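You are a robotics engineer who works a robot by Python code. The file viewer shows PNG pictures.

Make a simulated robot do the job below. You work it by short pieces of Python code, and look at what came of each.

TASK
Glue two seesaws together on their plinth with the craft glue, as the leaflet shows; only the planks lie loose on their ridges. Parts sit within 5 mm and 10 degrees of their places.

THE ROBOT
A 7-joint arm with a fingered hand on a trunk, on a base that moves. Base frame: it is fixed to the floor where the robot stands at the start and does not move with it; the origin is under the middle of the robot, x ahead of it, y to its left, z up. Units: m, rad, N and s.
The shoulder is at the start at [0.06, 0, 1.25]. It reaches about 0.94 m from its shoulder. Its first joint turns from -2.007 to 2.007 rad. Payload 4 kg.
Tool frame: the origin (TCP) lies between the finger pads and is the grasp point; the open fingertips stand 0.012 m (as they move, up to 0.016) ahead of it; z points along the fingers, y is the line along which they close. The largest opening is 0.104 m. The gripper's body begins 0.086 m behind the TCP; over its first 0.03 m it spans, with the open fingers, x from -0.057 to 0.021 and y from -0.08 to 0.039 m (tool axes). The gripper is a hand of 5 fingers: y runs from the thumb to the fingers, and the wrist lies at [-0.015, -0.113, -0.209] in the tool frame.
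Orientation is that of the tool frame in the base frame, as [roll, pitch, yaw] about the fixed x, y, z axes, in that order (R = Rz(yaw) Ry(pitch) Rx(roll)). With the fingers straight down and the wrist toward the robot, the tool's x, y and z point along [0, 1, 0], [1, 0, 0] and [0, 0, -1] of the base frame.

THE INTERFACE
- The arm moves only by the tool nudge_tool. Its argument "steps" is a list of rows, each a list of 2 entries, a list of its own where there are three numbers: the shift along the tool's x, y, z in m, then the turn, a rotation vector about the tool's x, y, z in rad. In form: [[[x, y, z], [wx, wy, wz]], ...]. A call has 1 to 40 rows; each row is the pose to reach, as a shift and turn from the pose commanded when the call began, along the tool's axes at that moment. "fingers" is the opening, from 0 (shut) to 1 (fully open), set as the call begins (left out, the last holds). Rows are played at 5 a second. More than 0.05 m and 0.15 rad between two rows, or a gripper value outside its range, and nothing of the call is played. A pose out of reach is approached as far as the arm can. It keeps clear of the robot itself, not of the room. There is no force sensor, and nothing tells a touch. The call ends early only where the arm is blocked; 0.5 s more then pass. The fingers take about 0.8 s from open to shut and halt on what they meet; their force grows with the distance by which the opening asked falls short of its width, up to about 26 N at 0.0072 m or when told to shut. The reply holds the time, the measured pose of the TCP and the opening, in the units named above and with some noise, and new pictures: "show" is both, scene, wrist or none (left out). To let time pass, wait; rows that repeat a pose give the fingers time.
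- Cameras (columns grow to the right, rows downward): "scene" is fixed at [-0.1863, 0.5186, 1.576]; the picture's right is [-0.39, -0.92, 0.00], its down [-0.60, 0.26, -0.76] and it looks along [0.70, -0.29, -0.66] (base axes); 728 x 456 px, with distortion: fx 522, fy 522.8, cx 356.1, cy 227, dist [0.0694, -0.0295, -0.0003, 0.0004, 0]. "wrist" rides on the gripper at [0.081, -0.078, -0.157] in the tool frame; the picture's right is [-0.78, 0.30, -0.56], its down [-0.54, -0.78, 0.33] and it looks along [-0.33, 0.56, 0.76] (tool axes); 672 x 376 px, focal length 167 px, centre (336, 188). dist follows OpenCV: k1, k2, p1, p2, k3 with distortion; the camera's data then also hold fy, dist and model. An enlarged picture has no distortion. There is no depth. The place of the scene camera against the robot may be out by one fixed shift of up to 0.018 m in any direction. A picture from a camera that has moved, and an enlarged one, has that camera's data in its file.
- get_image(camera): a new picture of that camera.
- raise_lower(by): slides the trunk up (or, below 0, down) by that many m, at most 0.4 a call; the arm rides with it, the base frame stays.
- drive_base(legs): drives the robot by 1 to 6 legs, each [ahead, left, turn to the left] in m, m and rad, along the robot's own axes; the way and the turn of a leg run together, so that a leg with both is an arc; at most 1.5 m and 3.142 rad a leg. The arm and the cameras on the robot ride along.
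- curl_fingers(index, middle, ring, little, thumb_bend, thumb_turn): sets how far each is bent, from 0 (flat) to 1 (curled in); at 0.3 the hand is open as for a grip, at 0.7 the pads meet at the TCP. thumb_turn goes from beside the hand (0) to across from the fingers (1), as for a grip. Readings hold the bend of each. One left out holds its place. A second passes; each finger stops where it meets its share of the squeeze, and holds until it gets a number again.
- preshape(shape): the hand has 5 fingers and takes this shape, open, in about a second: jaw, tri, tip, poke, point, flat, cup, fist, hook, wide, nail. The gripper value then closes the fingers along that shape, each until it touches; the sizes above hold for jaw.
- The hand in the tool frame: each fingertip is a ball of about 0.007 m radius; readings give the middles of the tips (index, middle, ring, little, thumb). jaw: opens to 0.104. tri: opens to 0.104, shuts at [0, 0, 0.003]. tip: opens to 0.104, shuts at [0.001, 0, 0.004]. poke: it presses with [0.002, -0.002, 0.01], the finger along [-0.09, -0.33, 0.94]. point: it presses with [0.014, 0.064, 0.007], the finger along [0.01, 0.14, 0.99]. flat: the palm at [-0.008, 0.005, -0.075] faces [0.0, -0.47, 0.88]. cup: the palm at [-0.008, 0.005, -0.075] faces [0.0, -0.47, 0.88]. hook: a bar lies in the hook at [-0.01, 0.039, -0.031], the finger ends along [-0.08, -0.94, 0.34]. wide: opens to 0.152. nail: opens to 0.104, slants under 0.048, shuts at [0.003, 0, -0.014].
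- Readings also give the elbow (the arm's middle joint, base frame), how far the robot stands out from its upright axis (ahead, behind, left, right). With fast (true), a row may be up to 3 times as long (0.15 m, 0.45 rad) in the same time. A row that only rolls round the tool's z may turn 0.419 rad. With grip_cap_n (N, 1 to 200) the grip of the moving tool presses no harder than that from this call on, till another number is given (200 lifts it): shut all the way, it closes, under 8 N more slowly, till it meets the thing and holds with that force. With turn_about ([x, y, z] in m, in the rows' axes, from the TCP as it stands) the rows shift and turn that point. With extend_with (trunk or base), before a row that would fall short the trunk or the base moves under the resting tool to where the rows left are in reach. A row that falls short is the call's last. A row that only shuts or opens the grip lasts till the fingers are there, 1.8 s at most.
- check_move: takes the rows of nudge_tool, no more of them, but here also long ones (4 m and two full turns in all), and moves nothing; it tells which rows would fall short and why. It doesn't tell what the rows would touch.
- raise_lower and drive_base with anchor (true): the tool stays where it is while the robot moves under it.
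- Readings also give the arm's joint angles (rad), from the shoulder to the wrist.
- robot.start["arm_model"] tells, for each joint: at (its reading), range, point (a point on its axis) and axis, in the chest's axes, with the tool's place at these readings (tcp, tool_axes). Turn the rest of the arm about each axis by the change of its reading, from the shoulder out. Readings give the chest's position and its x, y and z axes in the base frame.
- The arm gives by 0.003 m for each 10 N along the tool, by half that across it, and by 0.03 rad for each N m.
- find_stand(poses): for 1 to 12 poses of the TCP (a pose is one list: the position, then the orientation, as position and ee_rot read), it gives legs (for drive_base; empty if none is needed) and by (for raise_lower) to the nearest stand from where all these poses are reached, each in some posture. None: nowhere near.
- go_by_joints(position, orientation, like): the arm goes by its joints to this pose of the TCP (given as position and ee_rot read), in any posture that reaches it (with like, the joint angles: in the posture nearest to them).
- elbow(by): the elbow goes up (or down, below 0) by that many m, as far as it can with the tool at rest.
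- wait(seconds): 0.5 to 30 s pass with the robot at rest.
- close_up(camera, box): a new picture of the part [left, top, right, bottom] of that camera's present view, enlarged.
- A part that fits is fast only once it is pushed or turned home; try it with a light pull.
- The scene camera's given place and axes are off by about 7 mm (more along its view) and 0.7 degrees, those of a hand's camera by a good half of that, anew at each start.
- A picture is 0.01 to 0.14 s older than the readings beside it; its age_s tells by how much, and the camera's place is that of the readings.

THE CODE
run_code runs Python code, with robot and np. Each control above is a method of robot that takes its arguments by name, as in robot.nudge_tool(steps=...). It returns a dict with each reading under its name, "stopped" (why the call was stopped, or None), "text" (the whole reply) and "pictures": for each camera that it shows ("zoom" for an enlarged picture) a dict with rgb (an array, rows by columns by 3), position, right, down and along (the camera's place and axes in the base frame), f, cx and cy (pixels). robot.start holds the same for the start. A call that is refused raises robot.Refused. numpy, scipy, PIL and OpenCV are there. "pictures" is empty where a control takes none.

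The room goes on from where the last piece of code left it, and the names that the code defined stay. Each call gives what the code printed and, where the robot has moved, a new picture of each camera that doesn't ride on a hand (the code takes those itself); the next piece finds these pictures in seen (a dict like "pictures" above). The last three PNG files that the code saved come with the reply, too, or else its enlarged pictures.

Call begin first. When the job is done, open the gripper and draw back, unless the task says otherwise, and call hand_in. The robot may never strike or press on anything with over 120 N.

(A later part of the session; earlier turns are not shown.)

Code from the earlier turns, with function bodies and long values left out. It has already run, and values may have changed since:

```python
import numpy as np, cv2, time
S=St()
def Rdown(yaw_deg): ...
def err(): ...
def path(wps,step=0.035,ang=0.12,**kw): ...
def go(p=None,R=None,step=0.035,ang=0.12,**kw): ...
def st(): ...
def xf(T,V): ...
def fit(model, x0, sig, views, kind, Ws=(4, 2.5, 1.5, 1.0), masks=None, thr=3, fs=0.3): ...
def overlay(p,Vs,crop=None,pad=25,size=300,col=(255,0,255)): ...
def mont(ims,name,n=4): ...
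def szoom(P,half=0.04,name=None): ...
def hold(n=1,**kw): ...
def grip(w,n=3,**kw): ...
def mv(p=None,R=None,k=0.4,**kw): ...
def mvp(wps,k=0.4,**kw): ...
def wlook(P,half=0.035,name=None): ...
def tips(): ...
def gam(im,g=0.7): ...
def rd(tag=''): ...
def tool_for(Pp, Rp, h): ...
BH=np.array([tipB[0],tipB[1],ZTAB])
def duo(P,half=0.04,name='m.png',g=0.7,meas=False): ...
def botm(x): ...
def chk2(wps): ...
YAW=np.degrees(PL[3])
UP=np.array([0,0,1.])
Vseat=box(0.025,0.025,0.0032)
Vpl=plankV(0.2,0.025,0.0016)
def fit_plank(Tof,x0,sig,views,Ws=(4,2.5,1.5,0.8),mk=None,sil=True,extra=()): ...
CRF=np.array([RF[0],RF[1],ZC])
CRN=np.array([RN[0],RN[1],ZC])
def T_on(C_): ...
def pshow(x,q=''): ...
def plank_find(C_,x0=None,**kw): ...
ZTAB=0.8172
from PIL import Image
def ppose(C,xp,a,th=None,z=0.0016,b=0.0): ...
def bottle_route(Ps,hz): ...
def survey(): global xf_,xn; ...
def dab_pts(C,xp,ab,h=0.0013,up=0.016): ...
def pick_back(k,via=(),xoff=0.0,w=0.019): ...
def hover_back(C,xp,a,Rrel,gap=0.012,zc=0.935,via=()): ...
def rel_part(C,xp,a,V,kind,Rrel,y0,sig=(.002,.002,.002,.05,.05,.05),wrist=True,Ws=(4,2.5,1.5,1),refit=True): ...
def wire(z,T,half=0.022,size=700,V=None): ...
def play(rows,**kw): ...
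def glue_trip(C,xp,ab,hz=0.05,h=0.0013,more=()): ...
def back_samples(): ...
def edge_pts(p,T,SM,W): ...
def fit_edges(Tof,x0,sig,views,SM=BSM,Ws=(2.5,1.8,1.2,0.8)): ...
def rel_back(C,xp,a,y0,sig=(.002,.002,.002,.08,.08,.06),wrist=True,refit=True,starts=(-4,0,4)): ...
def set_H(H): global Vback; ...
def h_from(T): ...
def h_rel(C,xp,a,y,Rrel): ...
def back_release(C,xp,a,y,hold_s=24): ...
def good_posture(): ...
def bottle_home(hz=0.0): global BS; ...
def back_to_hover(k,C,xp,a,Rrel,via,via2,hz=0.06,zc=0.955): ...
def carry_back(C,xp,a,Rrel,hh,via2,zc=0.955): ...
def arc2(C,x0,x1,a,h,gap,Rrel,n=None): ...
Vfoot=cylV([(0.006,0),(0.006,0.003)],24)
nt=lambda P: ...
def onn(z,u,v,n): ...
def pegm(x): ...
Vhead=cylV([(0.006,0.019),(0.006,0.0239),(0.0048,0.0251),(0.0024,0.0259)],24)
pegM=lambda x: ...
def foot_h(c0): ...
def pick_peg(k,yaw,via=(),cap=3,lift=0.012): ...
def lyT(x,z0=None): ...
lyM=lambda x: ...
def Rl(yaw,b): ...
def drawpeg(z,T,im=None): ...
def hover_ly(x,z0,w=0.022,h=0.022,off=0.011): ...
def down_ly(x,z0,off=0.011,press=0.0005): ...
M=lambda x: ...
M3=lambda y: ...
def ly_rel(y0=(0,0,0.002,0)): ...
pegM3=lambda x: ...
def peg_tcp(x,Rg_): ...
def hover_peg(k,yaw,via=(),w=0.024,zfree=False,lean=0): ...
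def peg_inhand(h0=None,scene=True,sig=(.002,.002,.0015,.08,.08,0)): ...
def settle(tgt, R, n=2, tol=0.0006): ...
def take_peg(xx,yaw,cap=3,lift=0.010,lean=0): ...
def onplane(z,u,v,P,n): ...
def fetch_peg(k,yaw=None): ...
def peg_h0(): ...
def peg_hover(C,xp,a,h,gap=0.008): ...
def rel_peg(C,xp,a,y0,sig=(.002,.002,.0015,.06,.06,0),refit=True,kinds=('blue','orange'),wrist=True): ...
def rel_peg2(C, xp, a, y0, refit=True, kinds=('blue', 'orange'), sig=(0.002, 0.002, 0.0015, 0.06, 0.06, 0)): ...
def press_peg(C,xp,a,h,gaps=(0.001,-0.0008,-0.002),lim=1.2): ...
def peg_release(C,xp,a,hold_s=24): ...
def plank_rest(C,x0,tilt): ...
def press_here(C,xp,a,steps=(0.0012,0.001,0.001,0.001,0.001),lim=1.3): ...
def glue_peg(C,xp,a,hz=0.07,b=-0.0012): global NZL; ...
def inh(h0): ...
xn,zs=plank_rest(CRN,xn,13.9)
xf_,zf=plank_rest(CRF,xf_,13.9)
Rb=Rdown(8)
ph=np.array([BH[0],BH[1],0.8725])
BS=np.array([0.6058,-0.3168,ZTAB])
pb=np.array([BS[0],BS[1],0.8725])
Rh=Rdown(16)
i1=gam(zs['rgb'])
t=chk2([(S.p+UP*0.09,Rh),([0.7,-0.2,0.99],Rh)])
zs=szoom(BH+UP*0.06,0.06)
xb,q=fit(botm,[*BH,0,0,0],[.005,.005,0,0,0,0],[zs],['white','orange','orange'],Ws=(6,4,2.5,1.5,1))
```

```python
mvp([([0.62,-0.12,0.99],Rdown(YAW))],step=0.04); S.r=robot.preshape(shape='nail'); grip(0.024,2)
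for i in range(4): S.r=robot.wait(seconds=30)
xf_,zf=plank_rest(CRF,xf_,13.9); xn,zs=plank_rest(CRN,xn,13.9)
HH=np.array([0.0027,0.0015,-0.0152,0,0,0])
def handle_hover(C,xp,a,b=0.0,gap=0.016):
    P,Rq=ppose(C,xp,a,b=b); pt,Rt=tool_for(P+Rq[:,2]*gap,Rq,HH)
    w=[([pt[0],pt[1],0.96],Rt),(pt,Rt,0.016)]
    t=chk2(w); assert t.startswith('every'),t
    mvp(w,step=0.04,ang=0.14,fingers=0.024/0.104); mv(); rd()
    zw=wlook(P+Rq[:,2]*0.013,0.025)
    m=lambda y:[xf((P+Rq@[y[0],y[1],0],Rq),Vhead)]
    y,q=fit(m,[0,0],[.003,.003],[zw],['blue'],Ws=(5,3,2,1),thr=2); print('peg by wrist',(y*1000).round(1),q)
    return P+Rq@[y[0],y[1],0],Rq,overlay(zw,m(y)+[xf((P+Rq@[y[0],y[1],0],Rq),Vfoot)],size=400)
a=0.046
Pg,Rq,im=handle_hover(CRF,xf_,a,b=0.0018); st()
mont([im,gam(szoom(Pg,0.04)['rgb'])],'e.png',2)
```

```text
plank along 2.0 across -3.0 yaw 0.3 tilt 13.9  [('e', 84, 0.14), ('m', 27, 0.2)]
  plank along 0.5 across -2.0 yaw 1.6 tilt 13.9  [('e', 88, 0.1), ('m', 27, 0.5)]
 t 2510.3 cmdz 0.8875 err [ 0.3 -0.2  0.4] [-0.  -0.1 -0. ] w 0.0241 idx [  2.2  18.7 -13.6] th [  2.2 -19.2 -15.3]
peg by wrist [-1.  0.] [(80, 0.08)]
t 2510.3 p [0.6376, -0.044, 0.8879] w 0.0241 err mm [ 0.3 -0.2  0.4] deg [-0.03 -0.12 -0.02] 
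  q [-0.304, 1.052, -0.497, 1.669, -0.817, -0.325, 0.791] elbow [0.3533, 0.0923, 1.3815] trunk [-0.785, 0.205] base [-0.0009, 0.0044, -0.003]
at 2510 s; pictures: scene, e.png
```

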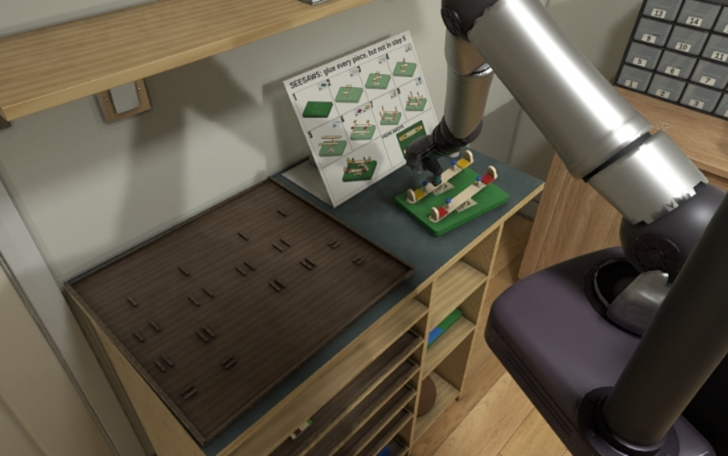

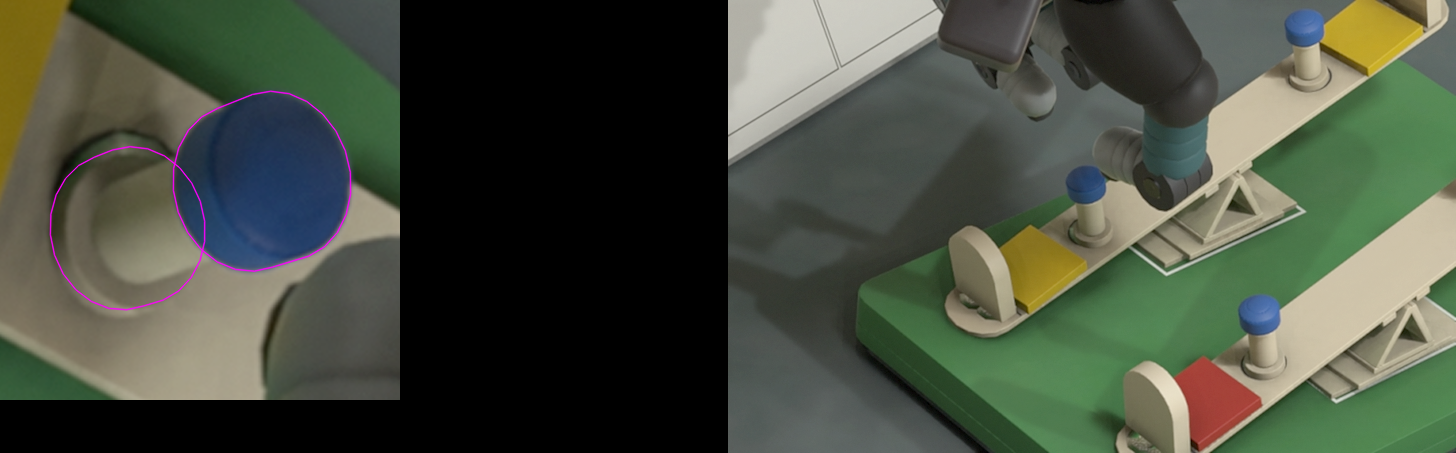

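```python
pt,Rt=tool_for(Pg+Rq@[0.0004,0,0],Rq,HH)
mv(pt,Rt,step=0.008); hold(1); rd('pre')
hold(3,fingers=0.0,grip_cap_n=3); rd('shut')
x2,zs=plank_rest(CRF,xf_,13.9)
def hplank(C,xp):
    # the plank's pose in the commanded tool frame
    T=T_on(C)(xp); return S.R.T@(T[0]-S.p),S.R.T@T[1]
def tool_plank(C,xp,hp,dz=0.0):
    T=T_on(C)(xp); Rt=T[1]@hp[1].T; return T[0]+UP*dz-Rt@hp[0],Rt
def plank_rows(C,x0,x1,hp,n=None,dz=0.0):
    n=n or max(2,int(np.ceil(abs(x1[3]-x0[3])/np.radians(1.8))))
    return [(*tool_plank(C,np.array(x0)*(1-s)+np.array(x1)*s,hp,dz),0.006) for s in np.linspace(0,1,n+1)[1:]]
hp=hplank(CRF,xf_)
xa=np.array([0.001,-0.0015,0.003,np.radians(7)])
path(plank_rows(CRF,xf_,xa,hp)); hold(1); rd()
x2,zs=plank_find(CRF,x0=xa); zw,z=duo(ppose(CRF,xa,0.03)[0]+UP*0.01,0.05,'d1.png')
```

```text
pre t 2511.8 cmdz 0.8719 err [-1.1  0.9  0.4] [-0.1 -0.  -0. ] w 0.0241 idx [  2.2  18.7 -13.6] th [  2.2 -19.2 -15.3]
shut t 2513.5 cmdz 0.8719 err [-1.   1.1  1.1] [ 0. -0. -0.] w 0.0046 idx [  4.5   8.  -12.7] th [  2.3 -12.4 -14.3]
  plank along 1.9 across -2.7 yaw 0.7 tilt 13.9  [('e', 63, 0.14), ('m', 27, 0.2)]
 t 2515.8 cmdz 0.8776 err [ 0.2  0.8 -1.6] [-0.1  0.2  0. ] w 0.0042 idx [  4.5   8.  -12.7] th [  2.3 -12.4 -14.3]
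  plank along 0.0 across -1.9 yaw 1.8 tilt 9.7  [('e', 64, 0.14), ('m', 26, 0.18)]
at 2516 s; pictures: scene, d1.png
```

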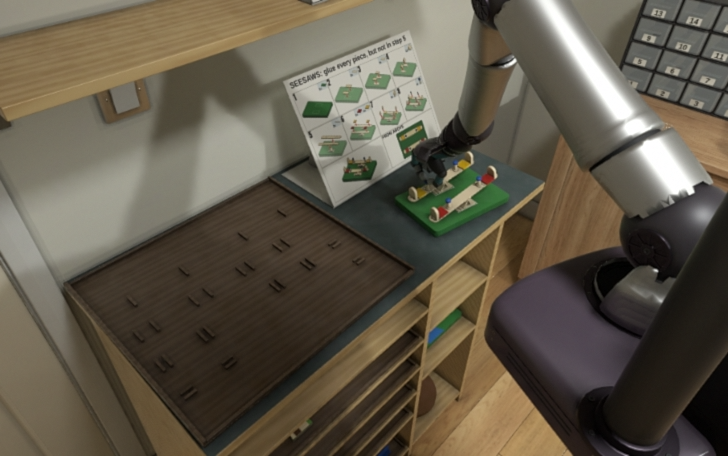

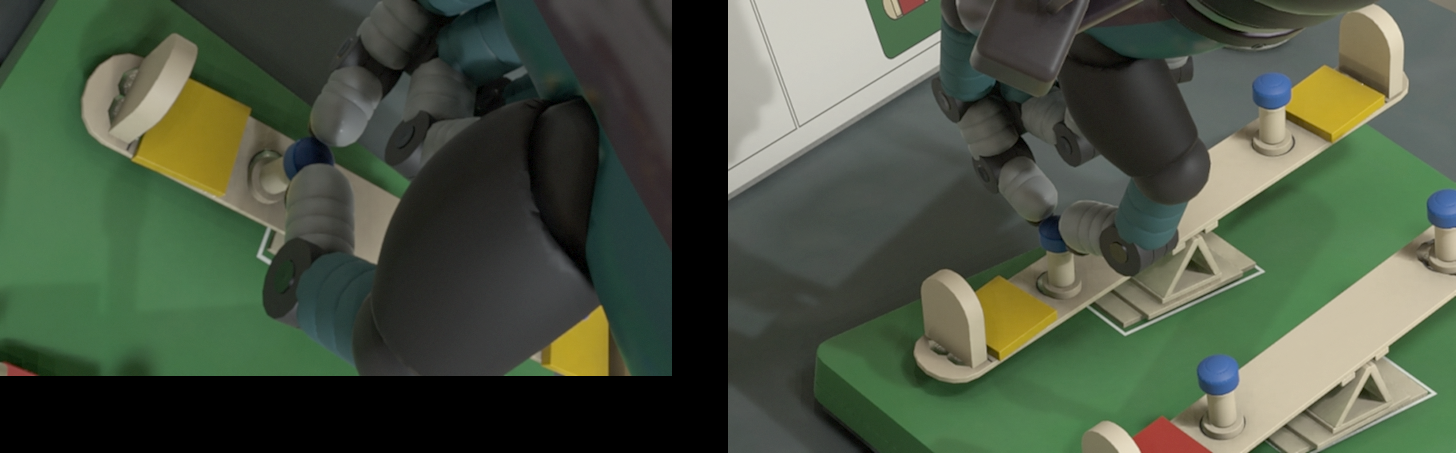

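```python
def calib(C,xp,z,kind):
    # where seats and peg heads sit on this plank, from a picture at a known pose
    T=T_on(C)(xp); ex=[]
    for V,a0,kd in ((Vseat,0.071,kind),(Vseat,-0.071,kind),(Vhead,0.046,'blue'),(Vhead,-0.046,'blue')):
        m=lambda y:[xf(T,V+[a0+y[0],y[1],0.0016])]
        y,q=fit(m,[0,0],[.002,.002],[z],kd,Ws=(3,2,1),thr=2); print(kd,round((a0+y[0])*1e3,1),round(y[1]*1e3,1),q); ex.append((V+[a0+y[0],y[1],0.0016],kd))
    return ex
EXF=calib(CRF,xf_,zf,'yel')
zn=szoom(CRN,0.06); EXN=calib(CRN,xn,zn,'red')
def plank_full(C,x0,ex,sig=(.002,.002,.04,.06),z=None):
    z=z or szoom(C+UP*0.008,0.06); x,q=fit_plank(T_on(C),x0,sig,[z],Ws=(5,3,2,1.2,0.8),extra=ex); pshow(x,q); return x,z
x2,_=plank_full(CRF,x2,EXF)
xb_=np.array([0.0,-0.0003,0.0,0.0])
path(plank_rows(CRF,xa,xb_,hp,dz=0.001)); hold(1); rd()
x2,z=plank_full(CRF,xb_,EXF); zw,z=duo(ppose(CRF,xb_,0.02)[0]+UP*0.01,0.05,'d1.png')
```

```text
yel 70.5 -0.1 [(53, 0.3)]
yel -70.2 -0.1 [(65, 0.26)]
blue 46.4 1.5 [(80, 0.08)]
blue -45.2 -0.3 [(80, 0.09)]
red 71.3 -0.9 [(53, 0.05)]
red -70.0 1.2 [(67, 0.15)]
blue 47.1 0.0 [(80, 0.12)]
blue -45.6 1.2 [(80, 0.11)]
  plank along 0.1 across -1.8 yaw 2.0 tilt 9.6  [('e', 62, 0.17), ('e', 22, 0.17), ('e', 30, 0.27), ('e', 18, 0.11), ('e', 40, 0.15), ('m', 28, 0.15)]
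 t 2517.4 cmdz 0.8839 err [ 0.8  0.8 -1.3] [-0.   0.2  0.1] w 0.0042 idx [  4.5   8.  -12.7] th [  2.3 -12.4 -14.3]
  plank along -0.6 across -0.9 yaw 1.8 tilt 0.7  [('e', 61, 0.13), ('e', 18, 0.24), ('e', 30, 0.25), ('e', 24, 0.06), ('e', 40, 0.1), ('m', 24, 0.17)]
at 2517 s; pictures: scene, d1.png
```

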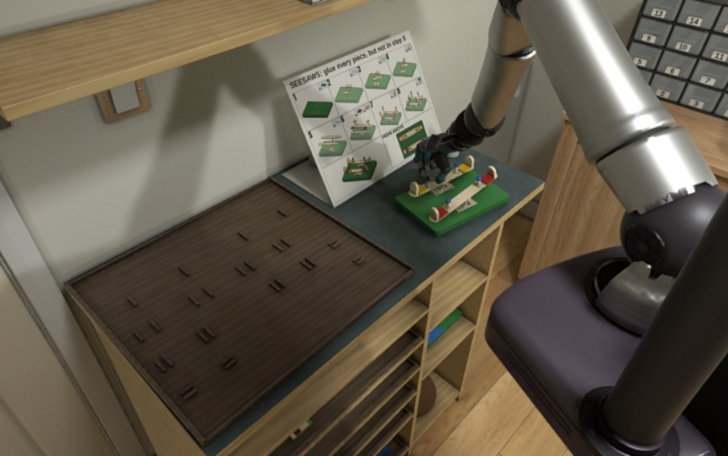

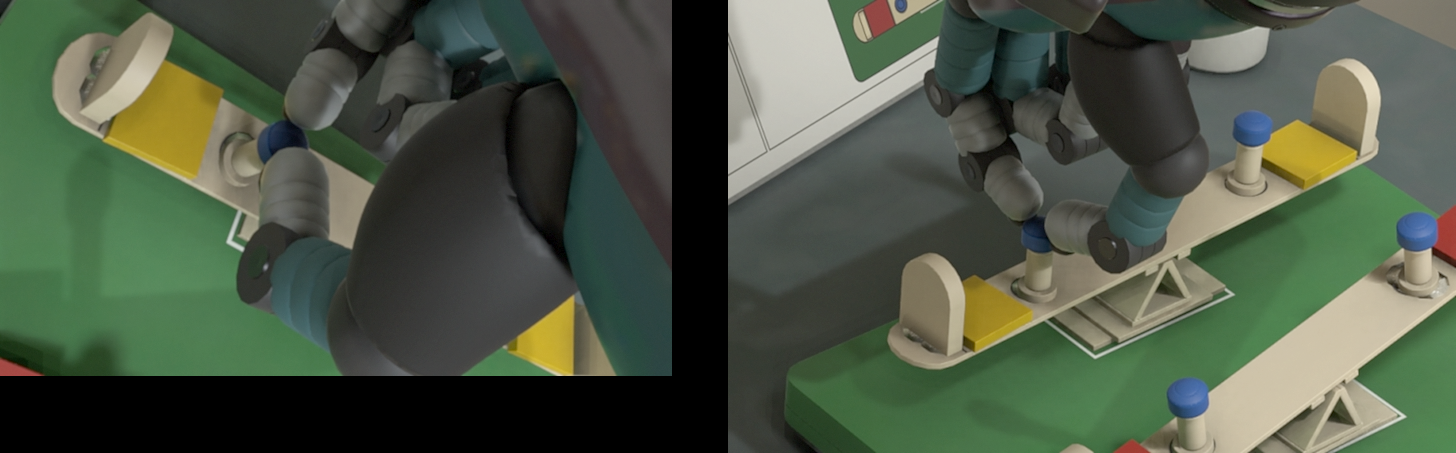

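```python
def trim(C,xcmd,xmeas,goal,hp,ex,dz,gain=(1,1,1,0.7)):
    xc=np.array(xcmd)+(np.array(goal)-xmeas)*gain
    T=tool_plank(C,np.r_[xc[:3],0.0],hp,dz-xc[3]*0.046)
    path([(*T,0.003)]); hold(1); rd()
    x,z=plank_full(C,xmeas,ex); return xc,x,z
goal=np.array([0,-0.0003,0,0.0]); xc=xb_.copy()
for i in range(2):
    xc,x2,z=trim(CRF,xc,x2,goal,hp,EXF,0.001)
    if abs(x2[0])<0.0003 and abs(x2[2])<0.012 and abs(x2[3])<0.02: break
print(xc)
zw,z=duo(ppose(CRF,xb_,0.02)[0]+UP*0.01,0.05,'d1.png')
```

```text
t 2518.3 cmdz 0.8843 err [-1.2 -0.3 -0.5] [ 0.2  0.2 -0.1] w 0.0042 idx [  4.5   8.  -12.7] th [  2.3 -12.4 -14.3]
  plank along 0.1 across 0.1 yaw 0.3 tilt 0.6  [('e', 64, 0.13), ('e', 20, 0.24), ('e', 30, 0.24), ('e', 24, 0.13), ('e', 40, 0.09), ('m', 24, 0.2)]
[ 0.0006  0.0003 -0.0318 -0.0081]
at 2518 s; pictures: scene, d1.png
```

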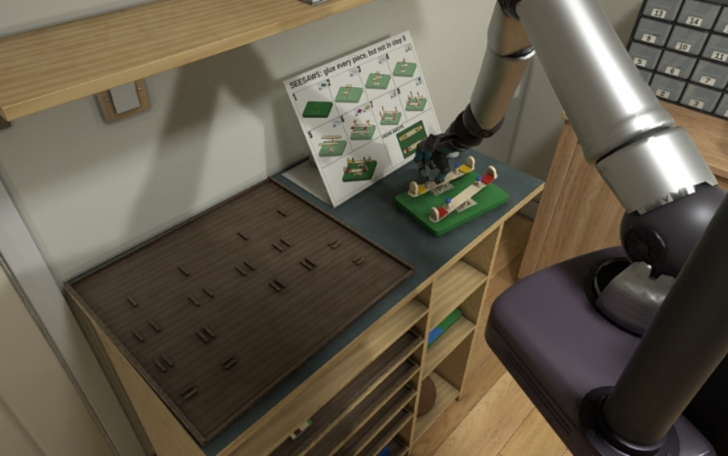

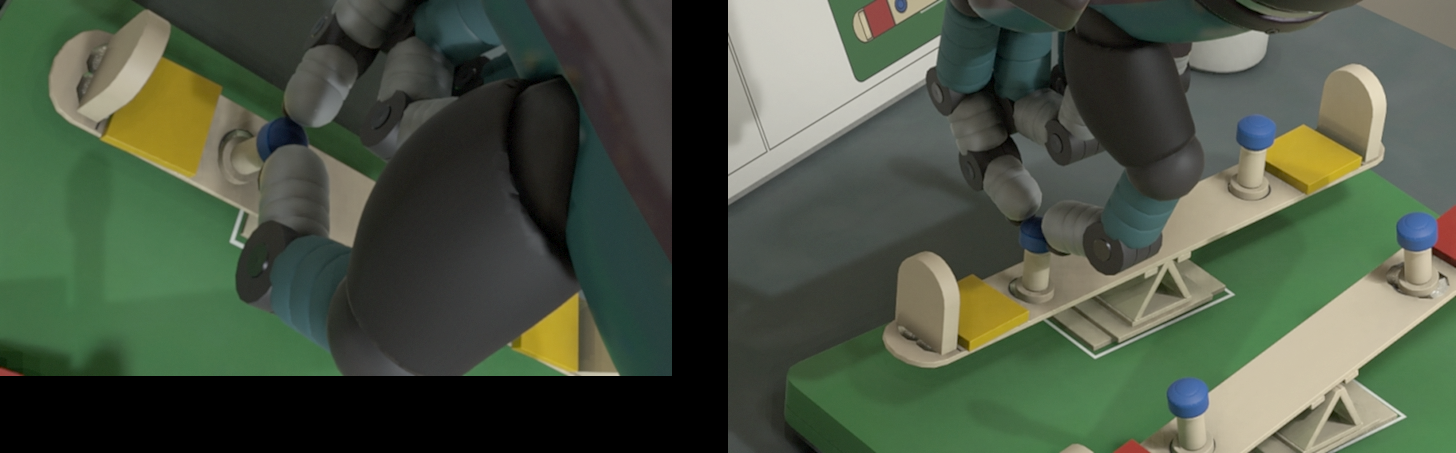

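```python
grip(0.013,3); rd('ajar'); x2,z=plank_full(CRF,x2,EXF)
grip(0.022,3); hold(5); rd('open'); x2,z=plank_full(CRF,x2,EXF)
zw,z=duo(ppose(CRF,xb_,0.02)[0]+UP*0.01,0.05,'d1.png')
```

```text
ajar t 2519.8 cmdz 0.8843 err [-1.3 -0.4 -0.5] [ 0.2  0.2 -0.1] w 0.0141 idx [  3.   14.1 -13.6] th [  3.5 -16.  -15.2]
  plank along -0.1 across 0.1 yaw 0.4 tilt 0.3  [('e', 63, 0.11), ('e', 18, 0.23), ('e', 31, 0.25), ('e', 24, 0.13), ('e', 40, 0.14), ('m', 23, 0.2)]
open t 2521.9 cmdz 0.8843 err [-1.3 -0.4 -0.5] [ 0.2  0.2 -0.1] w 0.0219 idx [  2.7  17.5 -13.6] th [  2.5 -19.  -15.3]
  plank along -0.1 across 0.1 yaw 0.4 tilt 0.2  [('e', 54, 0.12), ('e', 19, 0.28), ('e', 30, 0.28), ('e', 34, 0.1), ('e', 40, 0.14), ('m', 25, 0.17)]
at 2522 s; pictures: scene, d1.png
```

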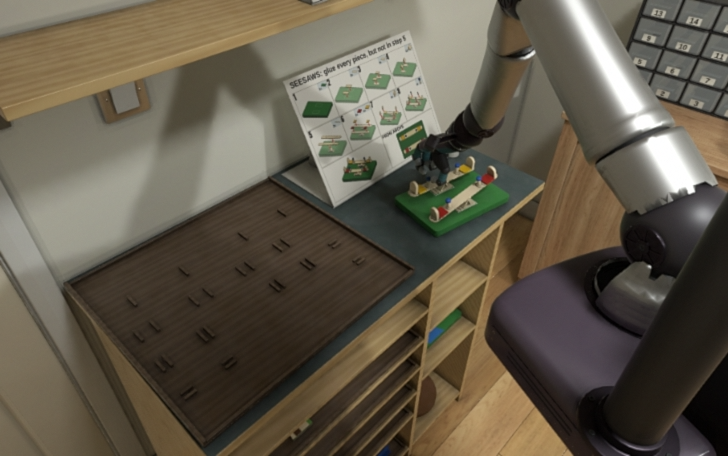

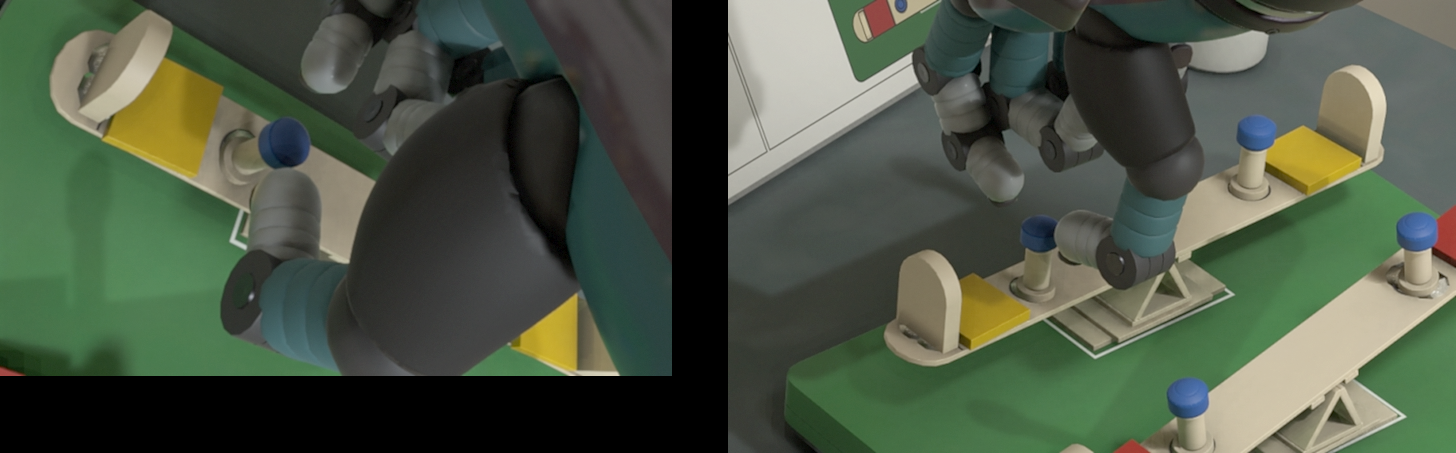

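```python
mvp([(S.p+UP*0.02,S.R,0.008),(S.p+UP*0.08,S.R)])
mvp([([0.55,-0.16,0.99],Rdown(YAW))]); S.r=robot.preshape(shape='tip'); grip(0.04,3); rd()
xf_,z=plank_full(CRF,x2,EXF); xn,z=plank_full(CRN,xn,EXN,sig=(.002,.002,.04,.001))
print(Vpl.min(0),Vpl.max(0)); print(np.array(S.r['fingertips'])*1000); st()
```

```text
 t 2527.9 cmdz 0.9896 err [ 0.8 -0.2 -0.7] [-0.   0.1 -0.1] w 0.0406 idx [ 0.2 27.2  4.4] th [ -0.6 -27.6   3.2]
  plank along -0.1 across 0.1 yaw 0.5 tilt 0.1  [('e', 78, 0.14), ('e', 19, 0.28), ('e', 28, 0.27), ('e', 40, 0.06), ('e', 40, 0.09), ('m', 27, 0.2)]
  plank along 0.7 across -1.9 yaw 1.6 tilt 13.9  [('e', 89, 0.1), ('e', 26, 0.06), ('e', 33, 0.13), ('e', 40, 0.13), ('e', 40, 0.06), ('m', 27, 0.32)]
[-0.1    -0.0125  0.    ] [0.1    0.0125 0.0016]
[[  0.2  27.2   4.4]
 [ -9.5  -3.6 -47.6]
 [-24.9  -7.2 -54.4]
 [-36.1  -7.5 -62.4]
 [ -0.6 -27.6   3.2]]
t 2527.9 p [0.5512, -0.1601, 0.9889] w 0.0406 err mm [ 0.8 -0.2 -0.7] deg [-0.01  0.05 -0.08] 
  q [0.18, 0.714, -0.38, 1.82, -1.63, -0.588, 1.234] elbow [0.2846, -0.0384, 1.471] trunk [-0.785, 0.205] base [-0.0009, 0.0044, -0.003]
at 2528 s; pictures: scene, 3053_zoom.png, 3054_zoom.png
```

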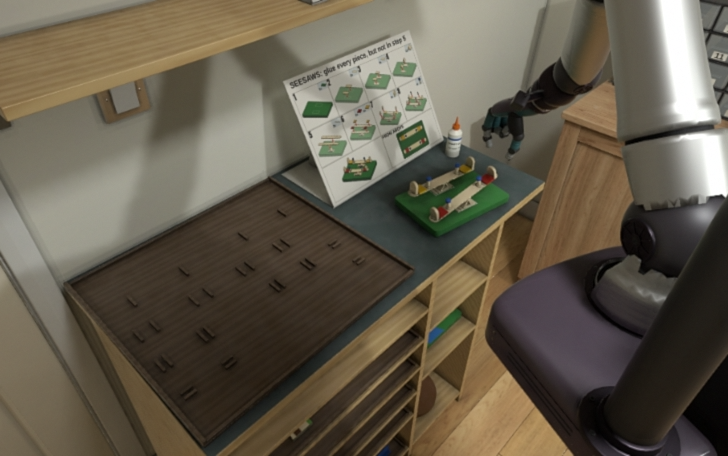

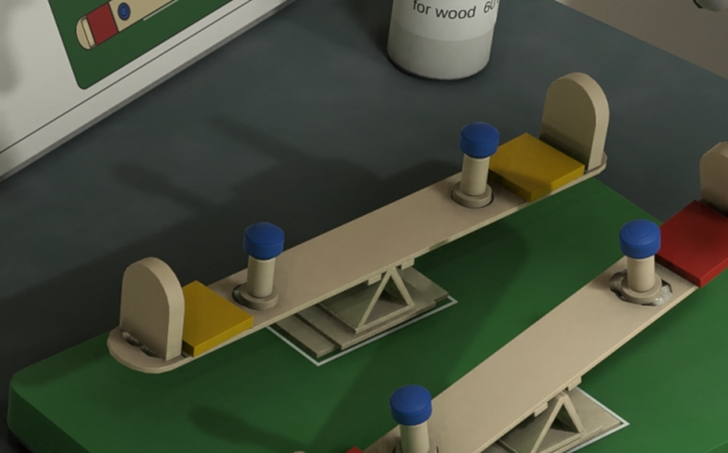

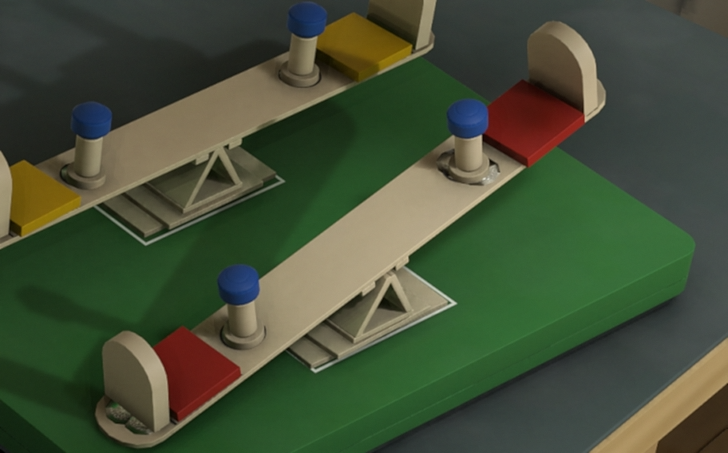

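```python
def straddle(C,xp,a,hb=0.0043,w=0.036):
    P,Rq=ppose(C,xp,a); hh=np.array([0,0,-(0.0038+hb),0,0,0]); pt,Rt=tool_for(P,Rq,hh); n=Rq[:,2]
    w_=[([S.p[0],S.p[1],max(S.p[2],0.96)],S.R),([*(pt+n*0.035)[:2],0.96],Rt),(pt+n*0.035,Rt,0.025),(pt+n*0.008,Rt,0.012),(pt,Rt,0.005)]
    t=chk2(w_); assert t.startswith('every'),t
    mvp(w_,step=0.04,ang=0.14,fingers=w/0.104); mv(); rd()
    print('balls in plank frame',((tips()[[0,4]]+(np.array(S.r['position'])-S.p)-P)@Rq*1000).round(1))
    return P,Rq
P,Rq=straddle(CRN,xn,0.065)
zw0,zs0=duo(P,0.03,'d1.png')
```

```text
t 2531.5 cmdz 0.8588 err [-0.2  0.5 -0.4] [-0.   0.   0.1] w 0.0363 idx [ 0.  25.2  4.2] th [ -0.1 -25.8   3.7]
balls in plank frame [[  1.6 -25.1   3.1]
 [  1.4  25.9   3.7]]
at 2532 s; pictures: scene, d1.png
```

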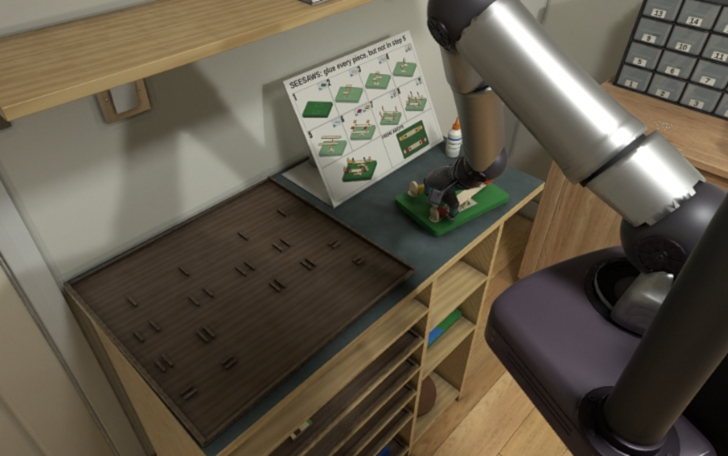

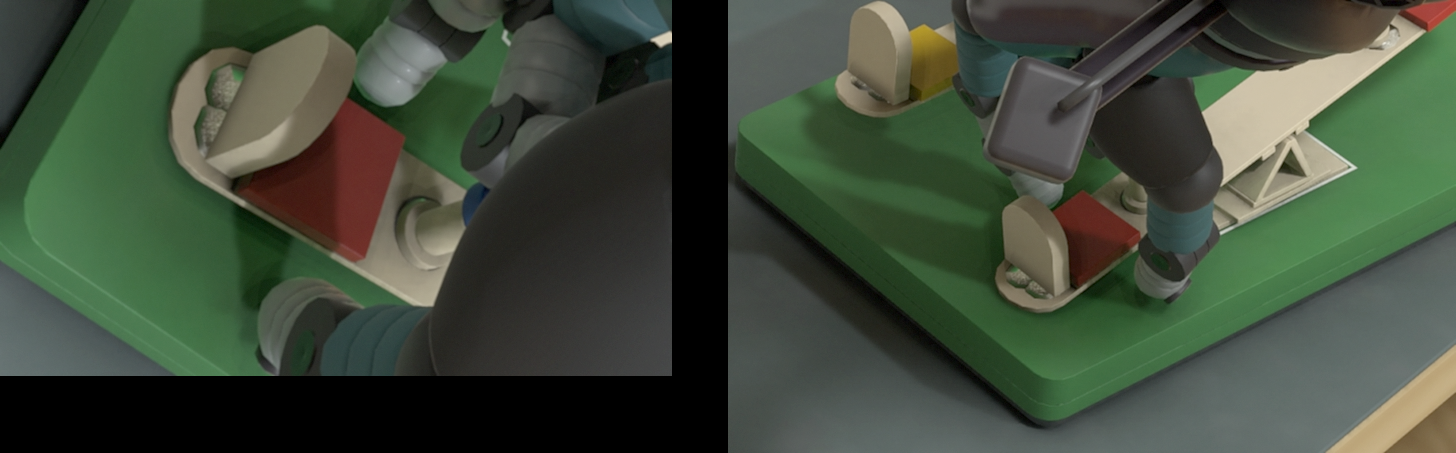

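```python
def nudge_seat(Rq,d,up=0.0):
    p0=S.p.copy()+Rq[:,2]*up
    path([(p0,S.R,0.003),(p0+Rq[:,1]*d*0.55,S.R,0.003),(p0+Rq[:,1]*d,S.R,0.001)]); hold(1); rd('nudged')
    print('balls in plank frame',((tips()[[0,4]]+(np.array(S.r['position'])-S.p)-P)@Rq*1000).round(1))
    zw,zs=wlook(P,0.03),szoom(P,0.03)
    go(p0+Rq[:,1]*d*0.3,step=0.003)
    return zw,zs
zw1,zs1=nudge_seat(Rq,0.0075,up=0.001)
mvp([(S.p+Rq[:,2]*0.035,S.R,0.012),(S.p+Rq[:,2]*0.035+UP*0.07,S.R),([0.55,-0.2,0.99],Rdown(YAW))])
z=szoom(CRN+UP*0.008,0.06)
x2,q=fit_plank(T_on(CRN),xn+[0,0,0.02,0],(.002,.003,.04,.001),[z],Ws=(5,3,1.5,0.8),extra=EXN[2:]); pshow(x2,q); _=calib(CRN,x2,z,'red')
mont([gam(zw0['rgb']),gam(zw1['rgb']),gam(zs0['rgb']),gam(zs1['rgb'])],'e.png',2)
```

```text
nudged t 2533.3 cmdz 0.8598 err [ 1.  -1.1  0.3] [-0.   0.   0.1] w 0.0363 idx [ 0.  25.2  4.2] th [ -0.1 -25.8   3.7]
balls in plank frame [[ -0.3 -18.4   4.4]
 [ -0.5  32.6   4.9]]
  plank along 1.2 across -2.0 yaw 3.5 tilt 13.9  [('e', 89, 0.13), ('e', 40, 0.09), ('e', 40, 0.09), ('m', 29, 0.42)]
red 71.3 -0.8 [(52, 0.08)]
red -70.0 1.3 [(66, 0.15)]
blue 47.1 -0.0 [(80, 0.11)]
blue -45.6 1.1 [(80, 0.07)]
at 2537 s; pictures: scene, e.png
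```

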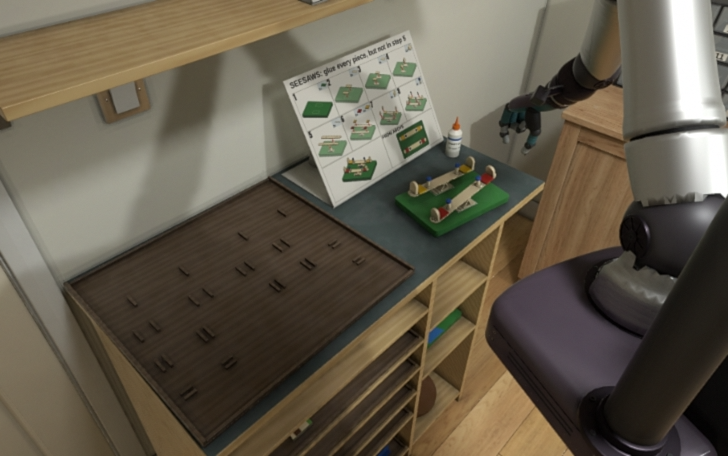

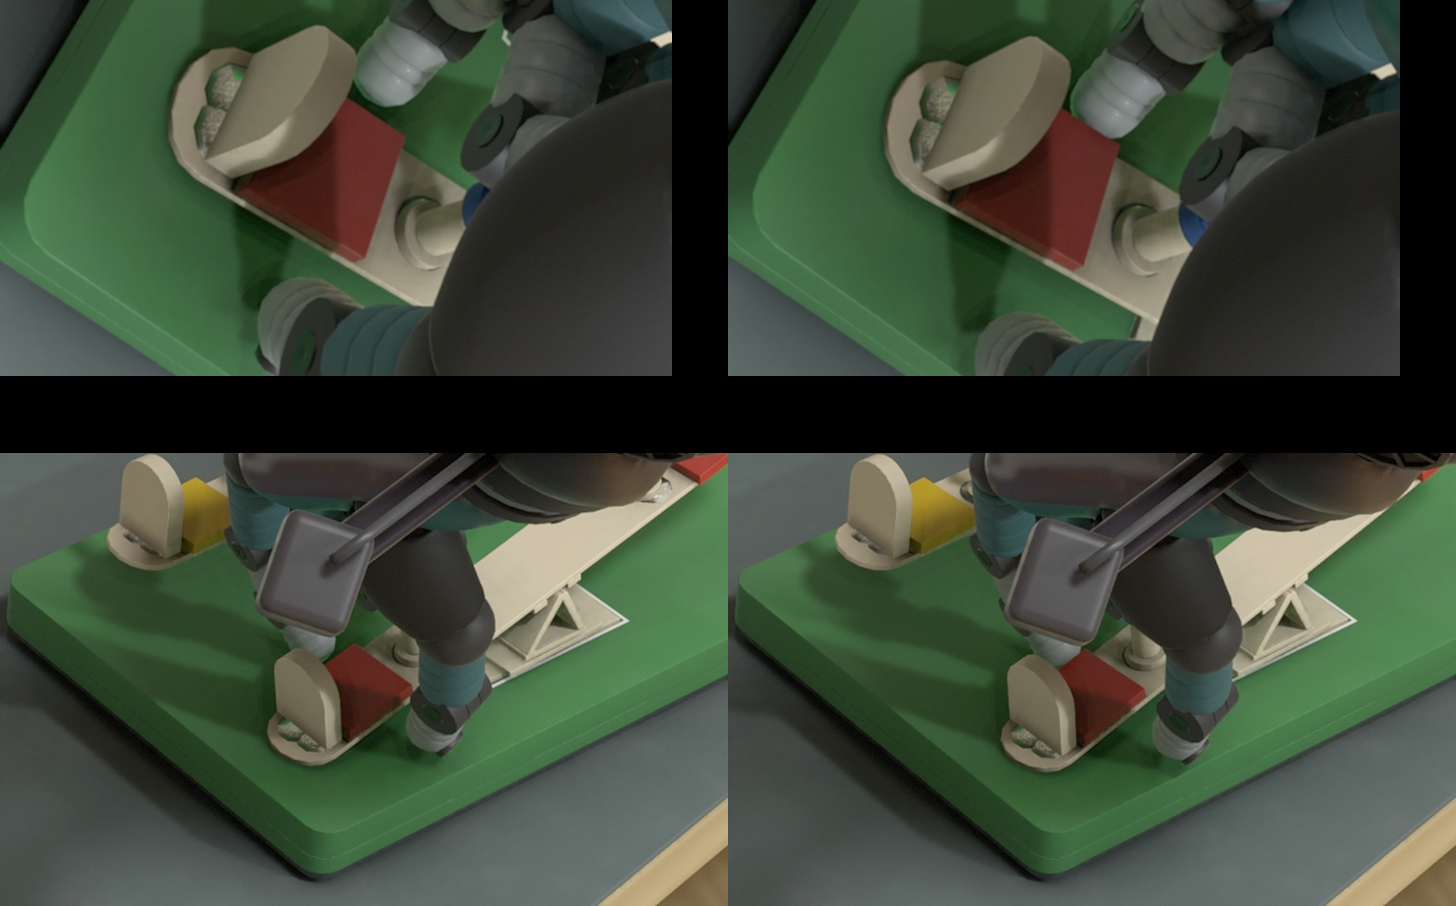

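```python
xn=x2
def seat_test(C,xp,ex,kind,a,side,hb=0.0046,push=0.0022,tilt_sig=0.001):
    global P,Rq
    P,Rq=straddle(C,xp,a,hb=hb)
    bl=(tips()[[0,4]]+(np.array(S.r['position'])-S.p)-P)@Rq
    off=ex[0 if a>0 else 1][0].mean(0)[1]
    # side +1: the index pushes toward the robot; -1: the thumb pushes away
    b=bl[0] if side>0 else bl[1]; gap=abs(b[1]-off)-0.0125-(0.007 if side>0 else 0.0075)
    zs0=szoom(P,0.03); print('gap',round(gap*1e3,1))
    zw1,zs1=nudge_seat(Rq,side*(gap+push),up=np.clip(0.004-b[2],-0.001,0.0015))
    mvp([(S.p+Rq[:,2]*0.035,S.R,0.012),(S.p+Rq[:,2]*0.035+UP*0.06,S.R),([0.55,-0.2,0.99],Rdown(YAW))])
    z=szoom(C+UP*0.008,0.06)
    x2,q=fit_plank(T_on(C),xp+[0,0,side*np.sign(a)*0.02,0],(.002,.003,.04,tilt_sig),[z],Ws=(5,3,1.5,0.8),extra=ex[2:]); pshow(xp); pshow(x2,q); _=calib(C,x2,z,kind)
    mont([gam(zs0['rgb']),gam(zs1['rgb']),gam(zw1['rgb']),gam(z['rgb'])],'e.png',2)
    return x2
x2=seat_test(CRN,xn,EXN,'red',-0.064,-1)
```

```text
t 2539.9 cmdz 0.8898 err [ 0.1  0.3 -0.5] [0.1 0.  0.1] w 0.0363 idx [ 0.  25.2  4.2] th [ -0.1 -25.8   3.7]
balls in plank frame [[  1.2 -25.7   3. ]
 [  0.9  25.3   3.5]]
gap 4.1
nudged t 2541.7 cmdz 0.8903 err [-0.5 -1.8  1.9] [ 0.1  0.  -0. ] w 0.0363 idx [ 0.  25.2  4.2] th [ -0.1 -25.8   3.7]
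balls in plank frame [[ -1.2 -30.8   5.4]
 [ -1.4  20.2   5.9]]
  plank along 1.2 across -2.0 yaw 3.5 tilt 13.9  
  plank along 1.0 across -2.2 yaw 5.2 tilt 13.9  [('e', 89, 0.2), ('e', 40, 0.13), ('e', 40, 0.11), ('m', 27, 0.4)]
red 71.2 -0.8 [(52, 0.09)]
red -70.1 1.4 [(65, 0.15)]
blue 47.0 -0.2 [(80, 0.12)]
blue -45.7 1.0 [(80, 0.1)]
at 2545 s; pictures: scene, e.png
```

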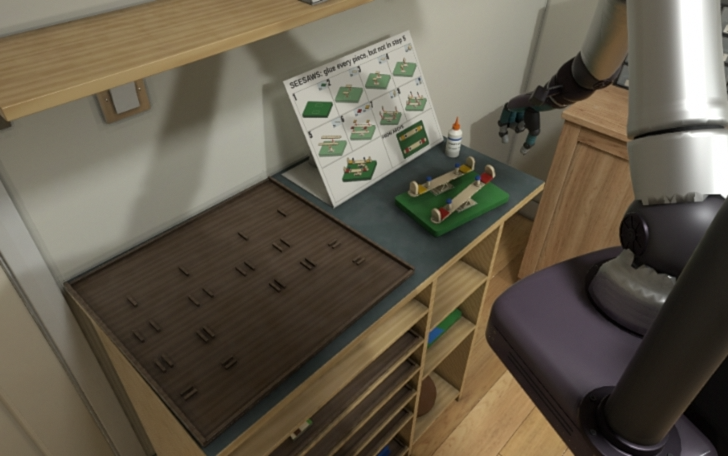

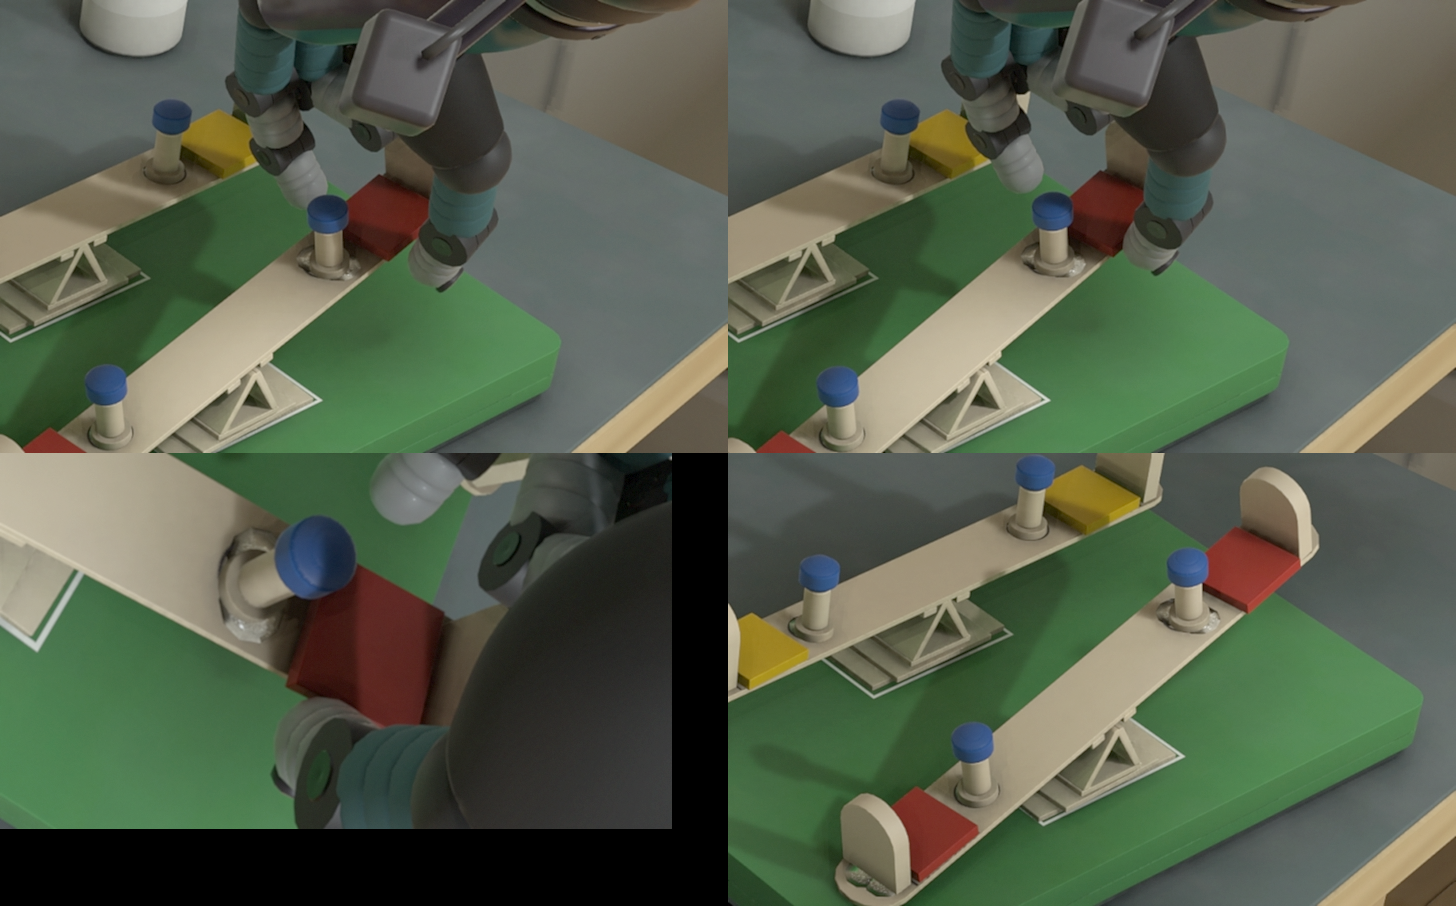

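```python
xn=x2; S.r=robot.preshape(shape='nail'); grip(0.024,2)
Pg,Rq,im=handle_hover(CRN,xn,0.0467,b=0.0)
pt,Rt=tool_for(Pg,Rq,HH)
mv(pt,Rt,step=0.008); hold(1); rd('pre')
e=(np.array(S.r['position'])-pt)@Rq[:,2]
if e>0.0008: go(S.p-Rq[:,2]*e); rd('corr')
hold(3,fingers=0.0,grip_cap_n=3); rd('shut'); assert S.r['gripper_width']>0.003
hp=hplank(CRN,xn)
xa=np.array([0.0007,-0.0012,np.radians(2),np.radians(7)])
path(plank_rows(CRN,xn,xa,hp,dz=0.0005)); hold(1); rd()
x2,z=plank_full(CRN,xa,EXN); zw,z=duo(ppose(CRN,xa,0.03)[0]+UP*0.01,0.05,'d1.png')
```

```text
t 2550.9 cmdz 0.8865 err [ 0.1 -0.5 -0. ] [ 0.1 -0.1  0. ] w 0.0233 idx [  2.6  18.3 -13.7] th [  2.8 -19.8 -14.9]
peg by wrist [ 0.5 -1.2] [(80, 0.07)]
pre t 2552.2 cmdz 0.8715 err [-0.3  0.4  0.3] [ 0.1 -0.1  0. ] w 0.0233 idx [  2.6  18.3 -13.7] th [  2.8 -19.8 -14.9]
shut t 2553.9 cmdz 0.8715 err [-0.3  0.8  0.8] [ 0.1 -0.1  0. ] w 0.0046 idx [  5.    8.2 -13.3] th [  1.8 -12.9 -14.6]
 t 2555.7 cmdz 0.8777 err [ 0.1 -0.6  0.6] [-0.2 -0.  -0.2] w 0.0043 idx [  5.    8.2 -13.3] th [  2.1 -14.2 -15.7]
  plank along -0.2 across -1.1 yaw 2.2 tilt 7.3  [('e', 66, 0.1), ('e', 25, 0.11), ('e', 32, 0.15), ('e', 20, 0.09), ('e', 40, 0.12), ('m', 28, 0.44)]
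at 2556 s; pictures: scene, d1.png
```

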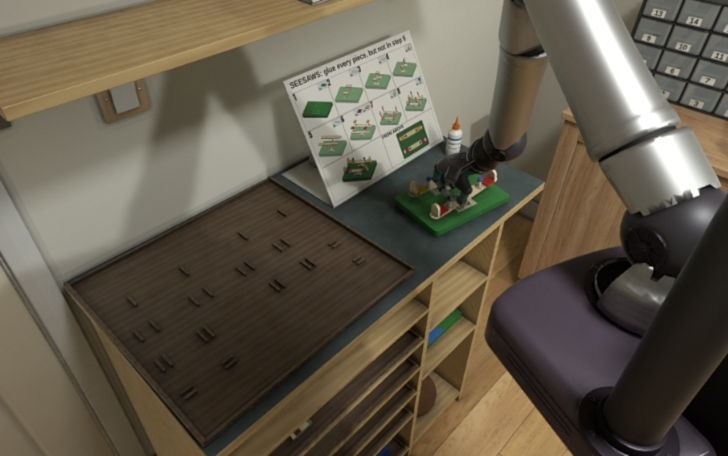

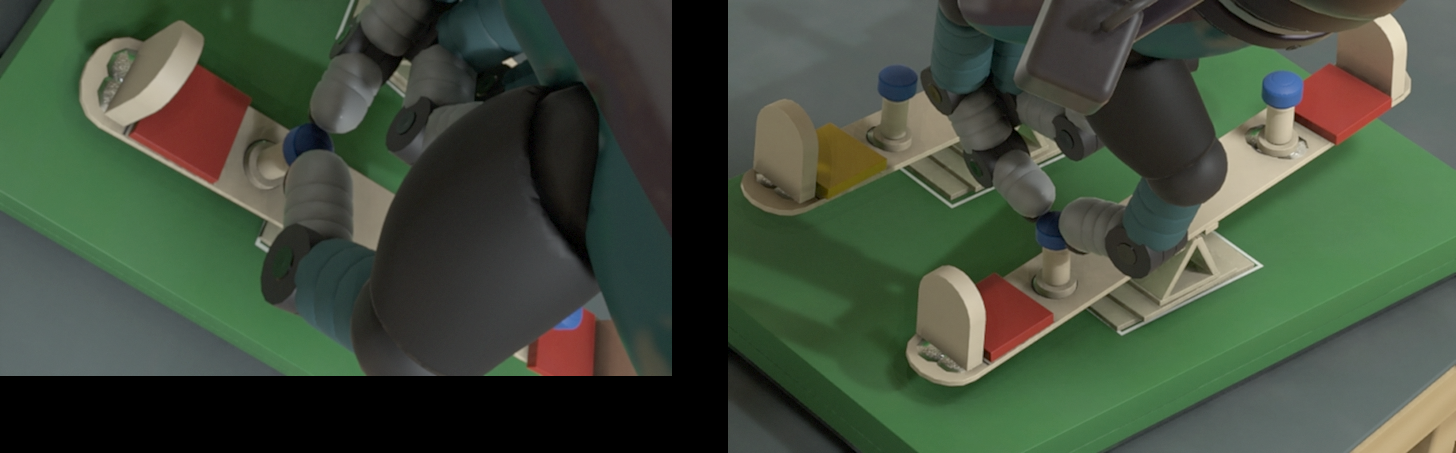

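```python
xb_=np.array([0.0003,-0.0004,0.0,0.0]); goal=np.array([-0.0004,-0.0005,0,0.0])
path(plank_rows(CRN,xa,xb_,hp,dz=0.0005)); hold(1); rd()
x2,z=plank_full(CRN,goal,EXN); xc=xb_.copy()
for i in range(3):
    if abs(x2[0]-goal[0])<0.0003 and abs(x2[2])<0.012 and abs(x2[3])<0.02 and abs(x2[1]-goal[1])<0.0008: break
    xc,x2,z=trim(CRN,xc,x2,goal,hp,EXN,0.0005)
print(xc)
zw,z=duo(ppose(CRN,xb_,0.02)[0]+UP*0.01,0.05,'d1.png')
```

```text
t 2557.3 cmdz 0.8832 err [0.6 0.4 0.8] [-0.2  0.  -0.1] w 0.0043 idx [  5.    8.2 -13.3] th [  2.1 -14.2 -15.7]
  plank along 0.4 across -0.3 yaw -0.1 tilt 0.4  [('e', 63, 0.06), ('e', 24, 0.11), ('e', 31, 0.16), ('e', 23, 0.1), ('e', 40, 0.13), ('m', 25, 0.54)]
 t 2557.9 cmdz 0.8835 err [0.2 1.1 0.4] [-0.3 -0.  -0.3] w 0.0043 idx [  5.    8.2 -13.3] th [  2.1 -14.2 -15.7]
  plank along 0.2 across -0.3 yaw -0.0 tilt 0.6  [('e', 62, 0.1), ('e', 23, 0.1), ('e', 31, 0.12), ('e', 22, 0.11), ('e', 40, 0.11), ('m', 24, 0.38)]
 t 2558.7 cmdz 0.8838 err [ 1.  -1.2 -0.7] [-0.2  0.  -0.3] w 0.0043 idx [  5.    8.2 -13.3] th [  2.1 -14.2 -15.7]
  plank along -1.1 across -0.2 yaw -0.1 tilt 0.1  [('e', 63, 0.11), ('e', 23, 0.13), ('e', 31, 0.17), ('e', 23, 0.09), ('e', 40, 0.12), ('m', 23, 0.47)]
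 t 2559.4 cmdz 0.8838 err [ 0.9 -1.3 -0.4] [-0.2  0.   0.1] w 0.0043 idx [  5.    8.2 -13.3] th [  2.1 -14.2 -15.7]
  plank along -0.5 across -0.5 yaw 0.2 tilt -0.3  [('e', 62, 0.1), ('e', 23, 0.11), ('e', 31, 0.17), ('e', 22, 0.09), ('e', 40, 0.11), ('m', 23, 0.31)]
[-0.0004 -0.0011  0.0045 -0.0129]
at 2559 s; pictures: scene, d1.png
```

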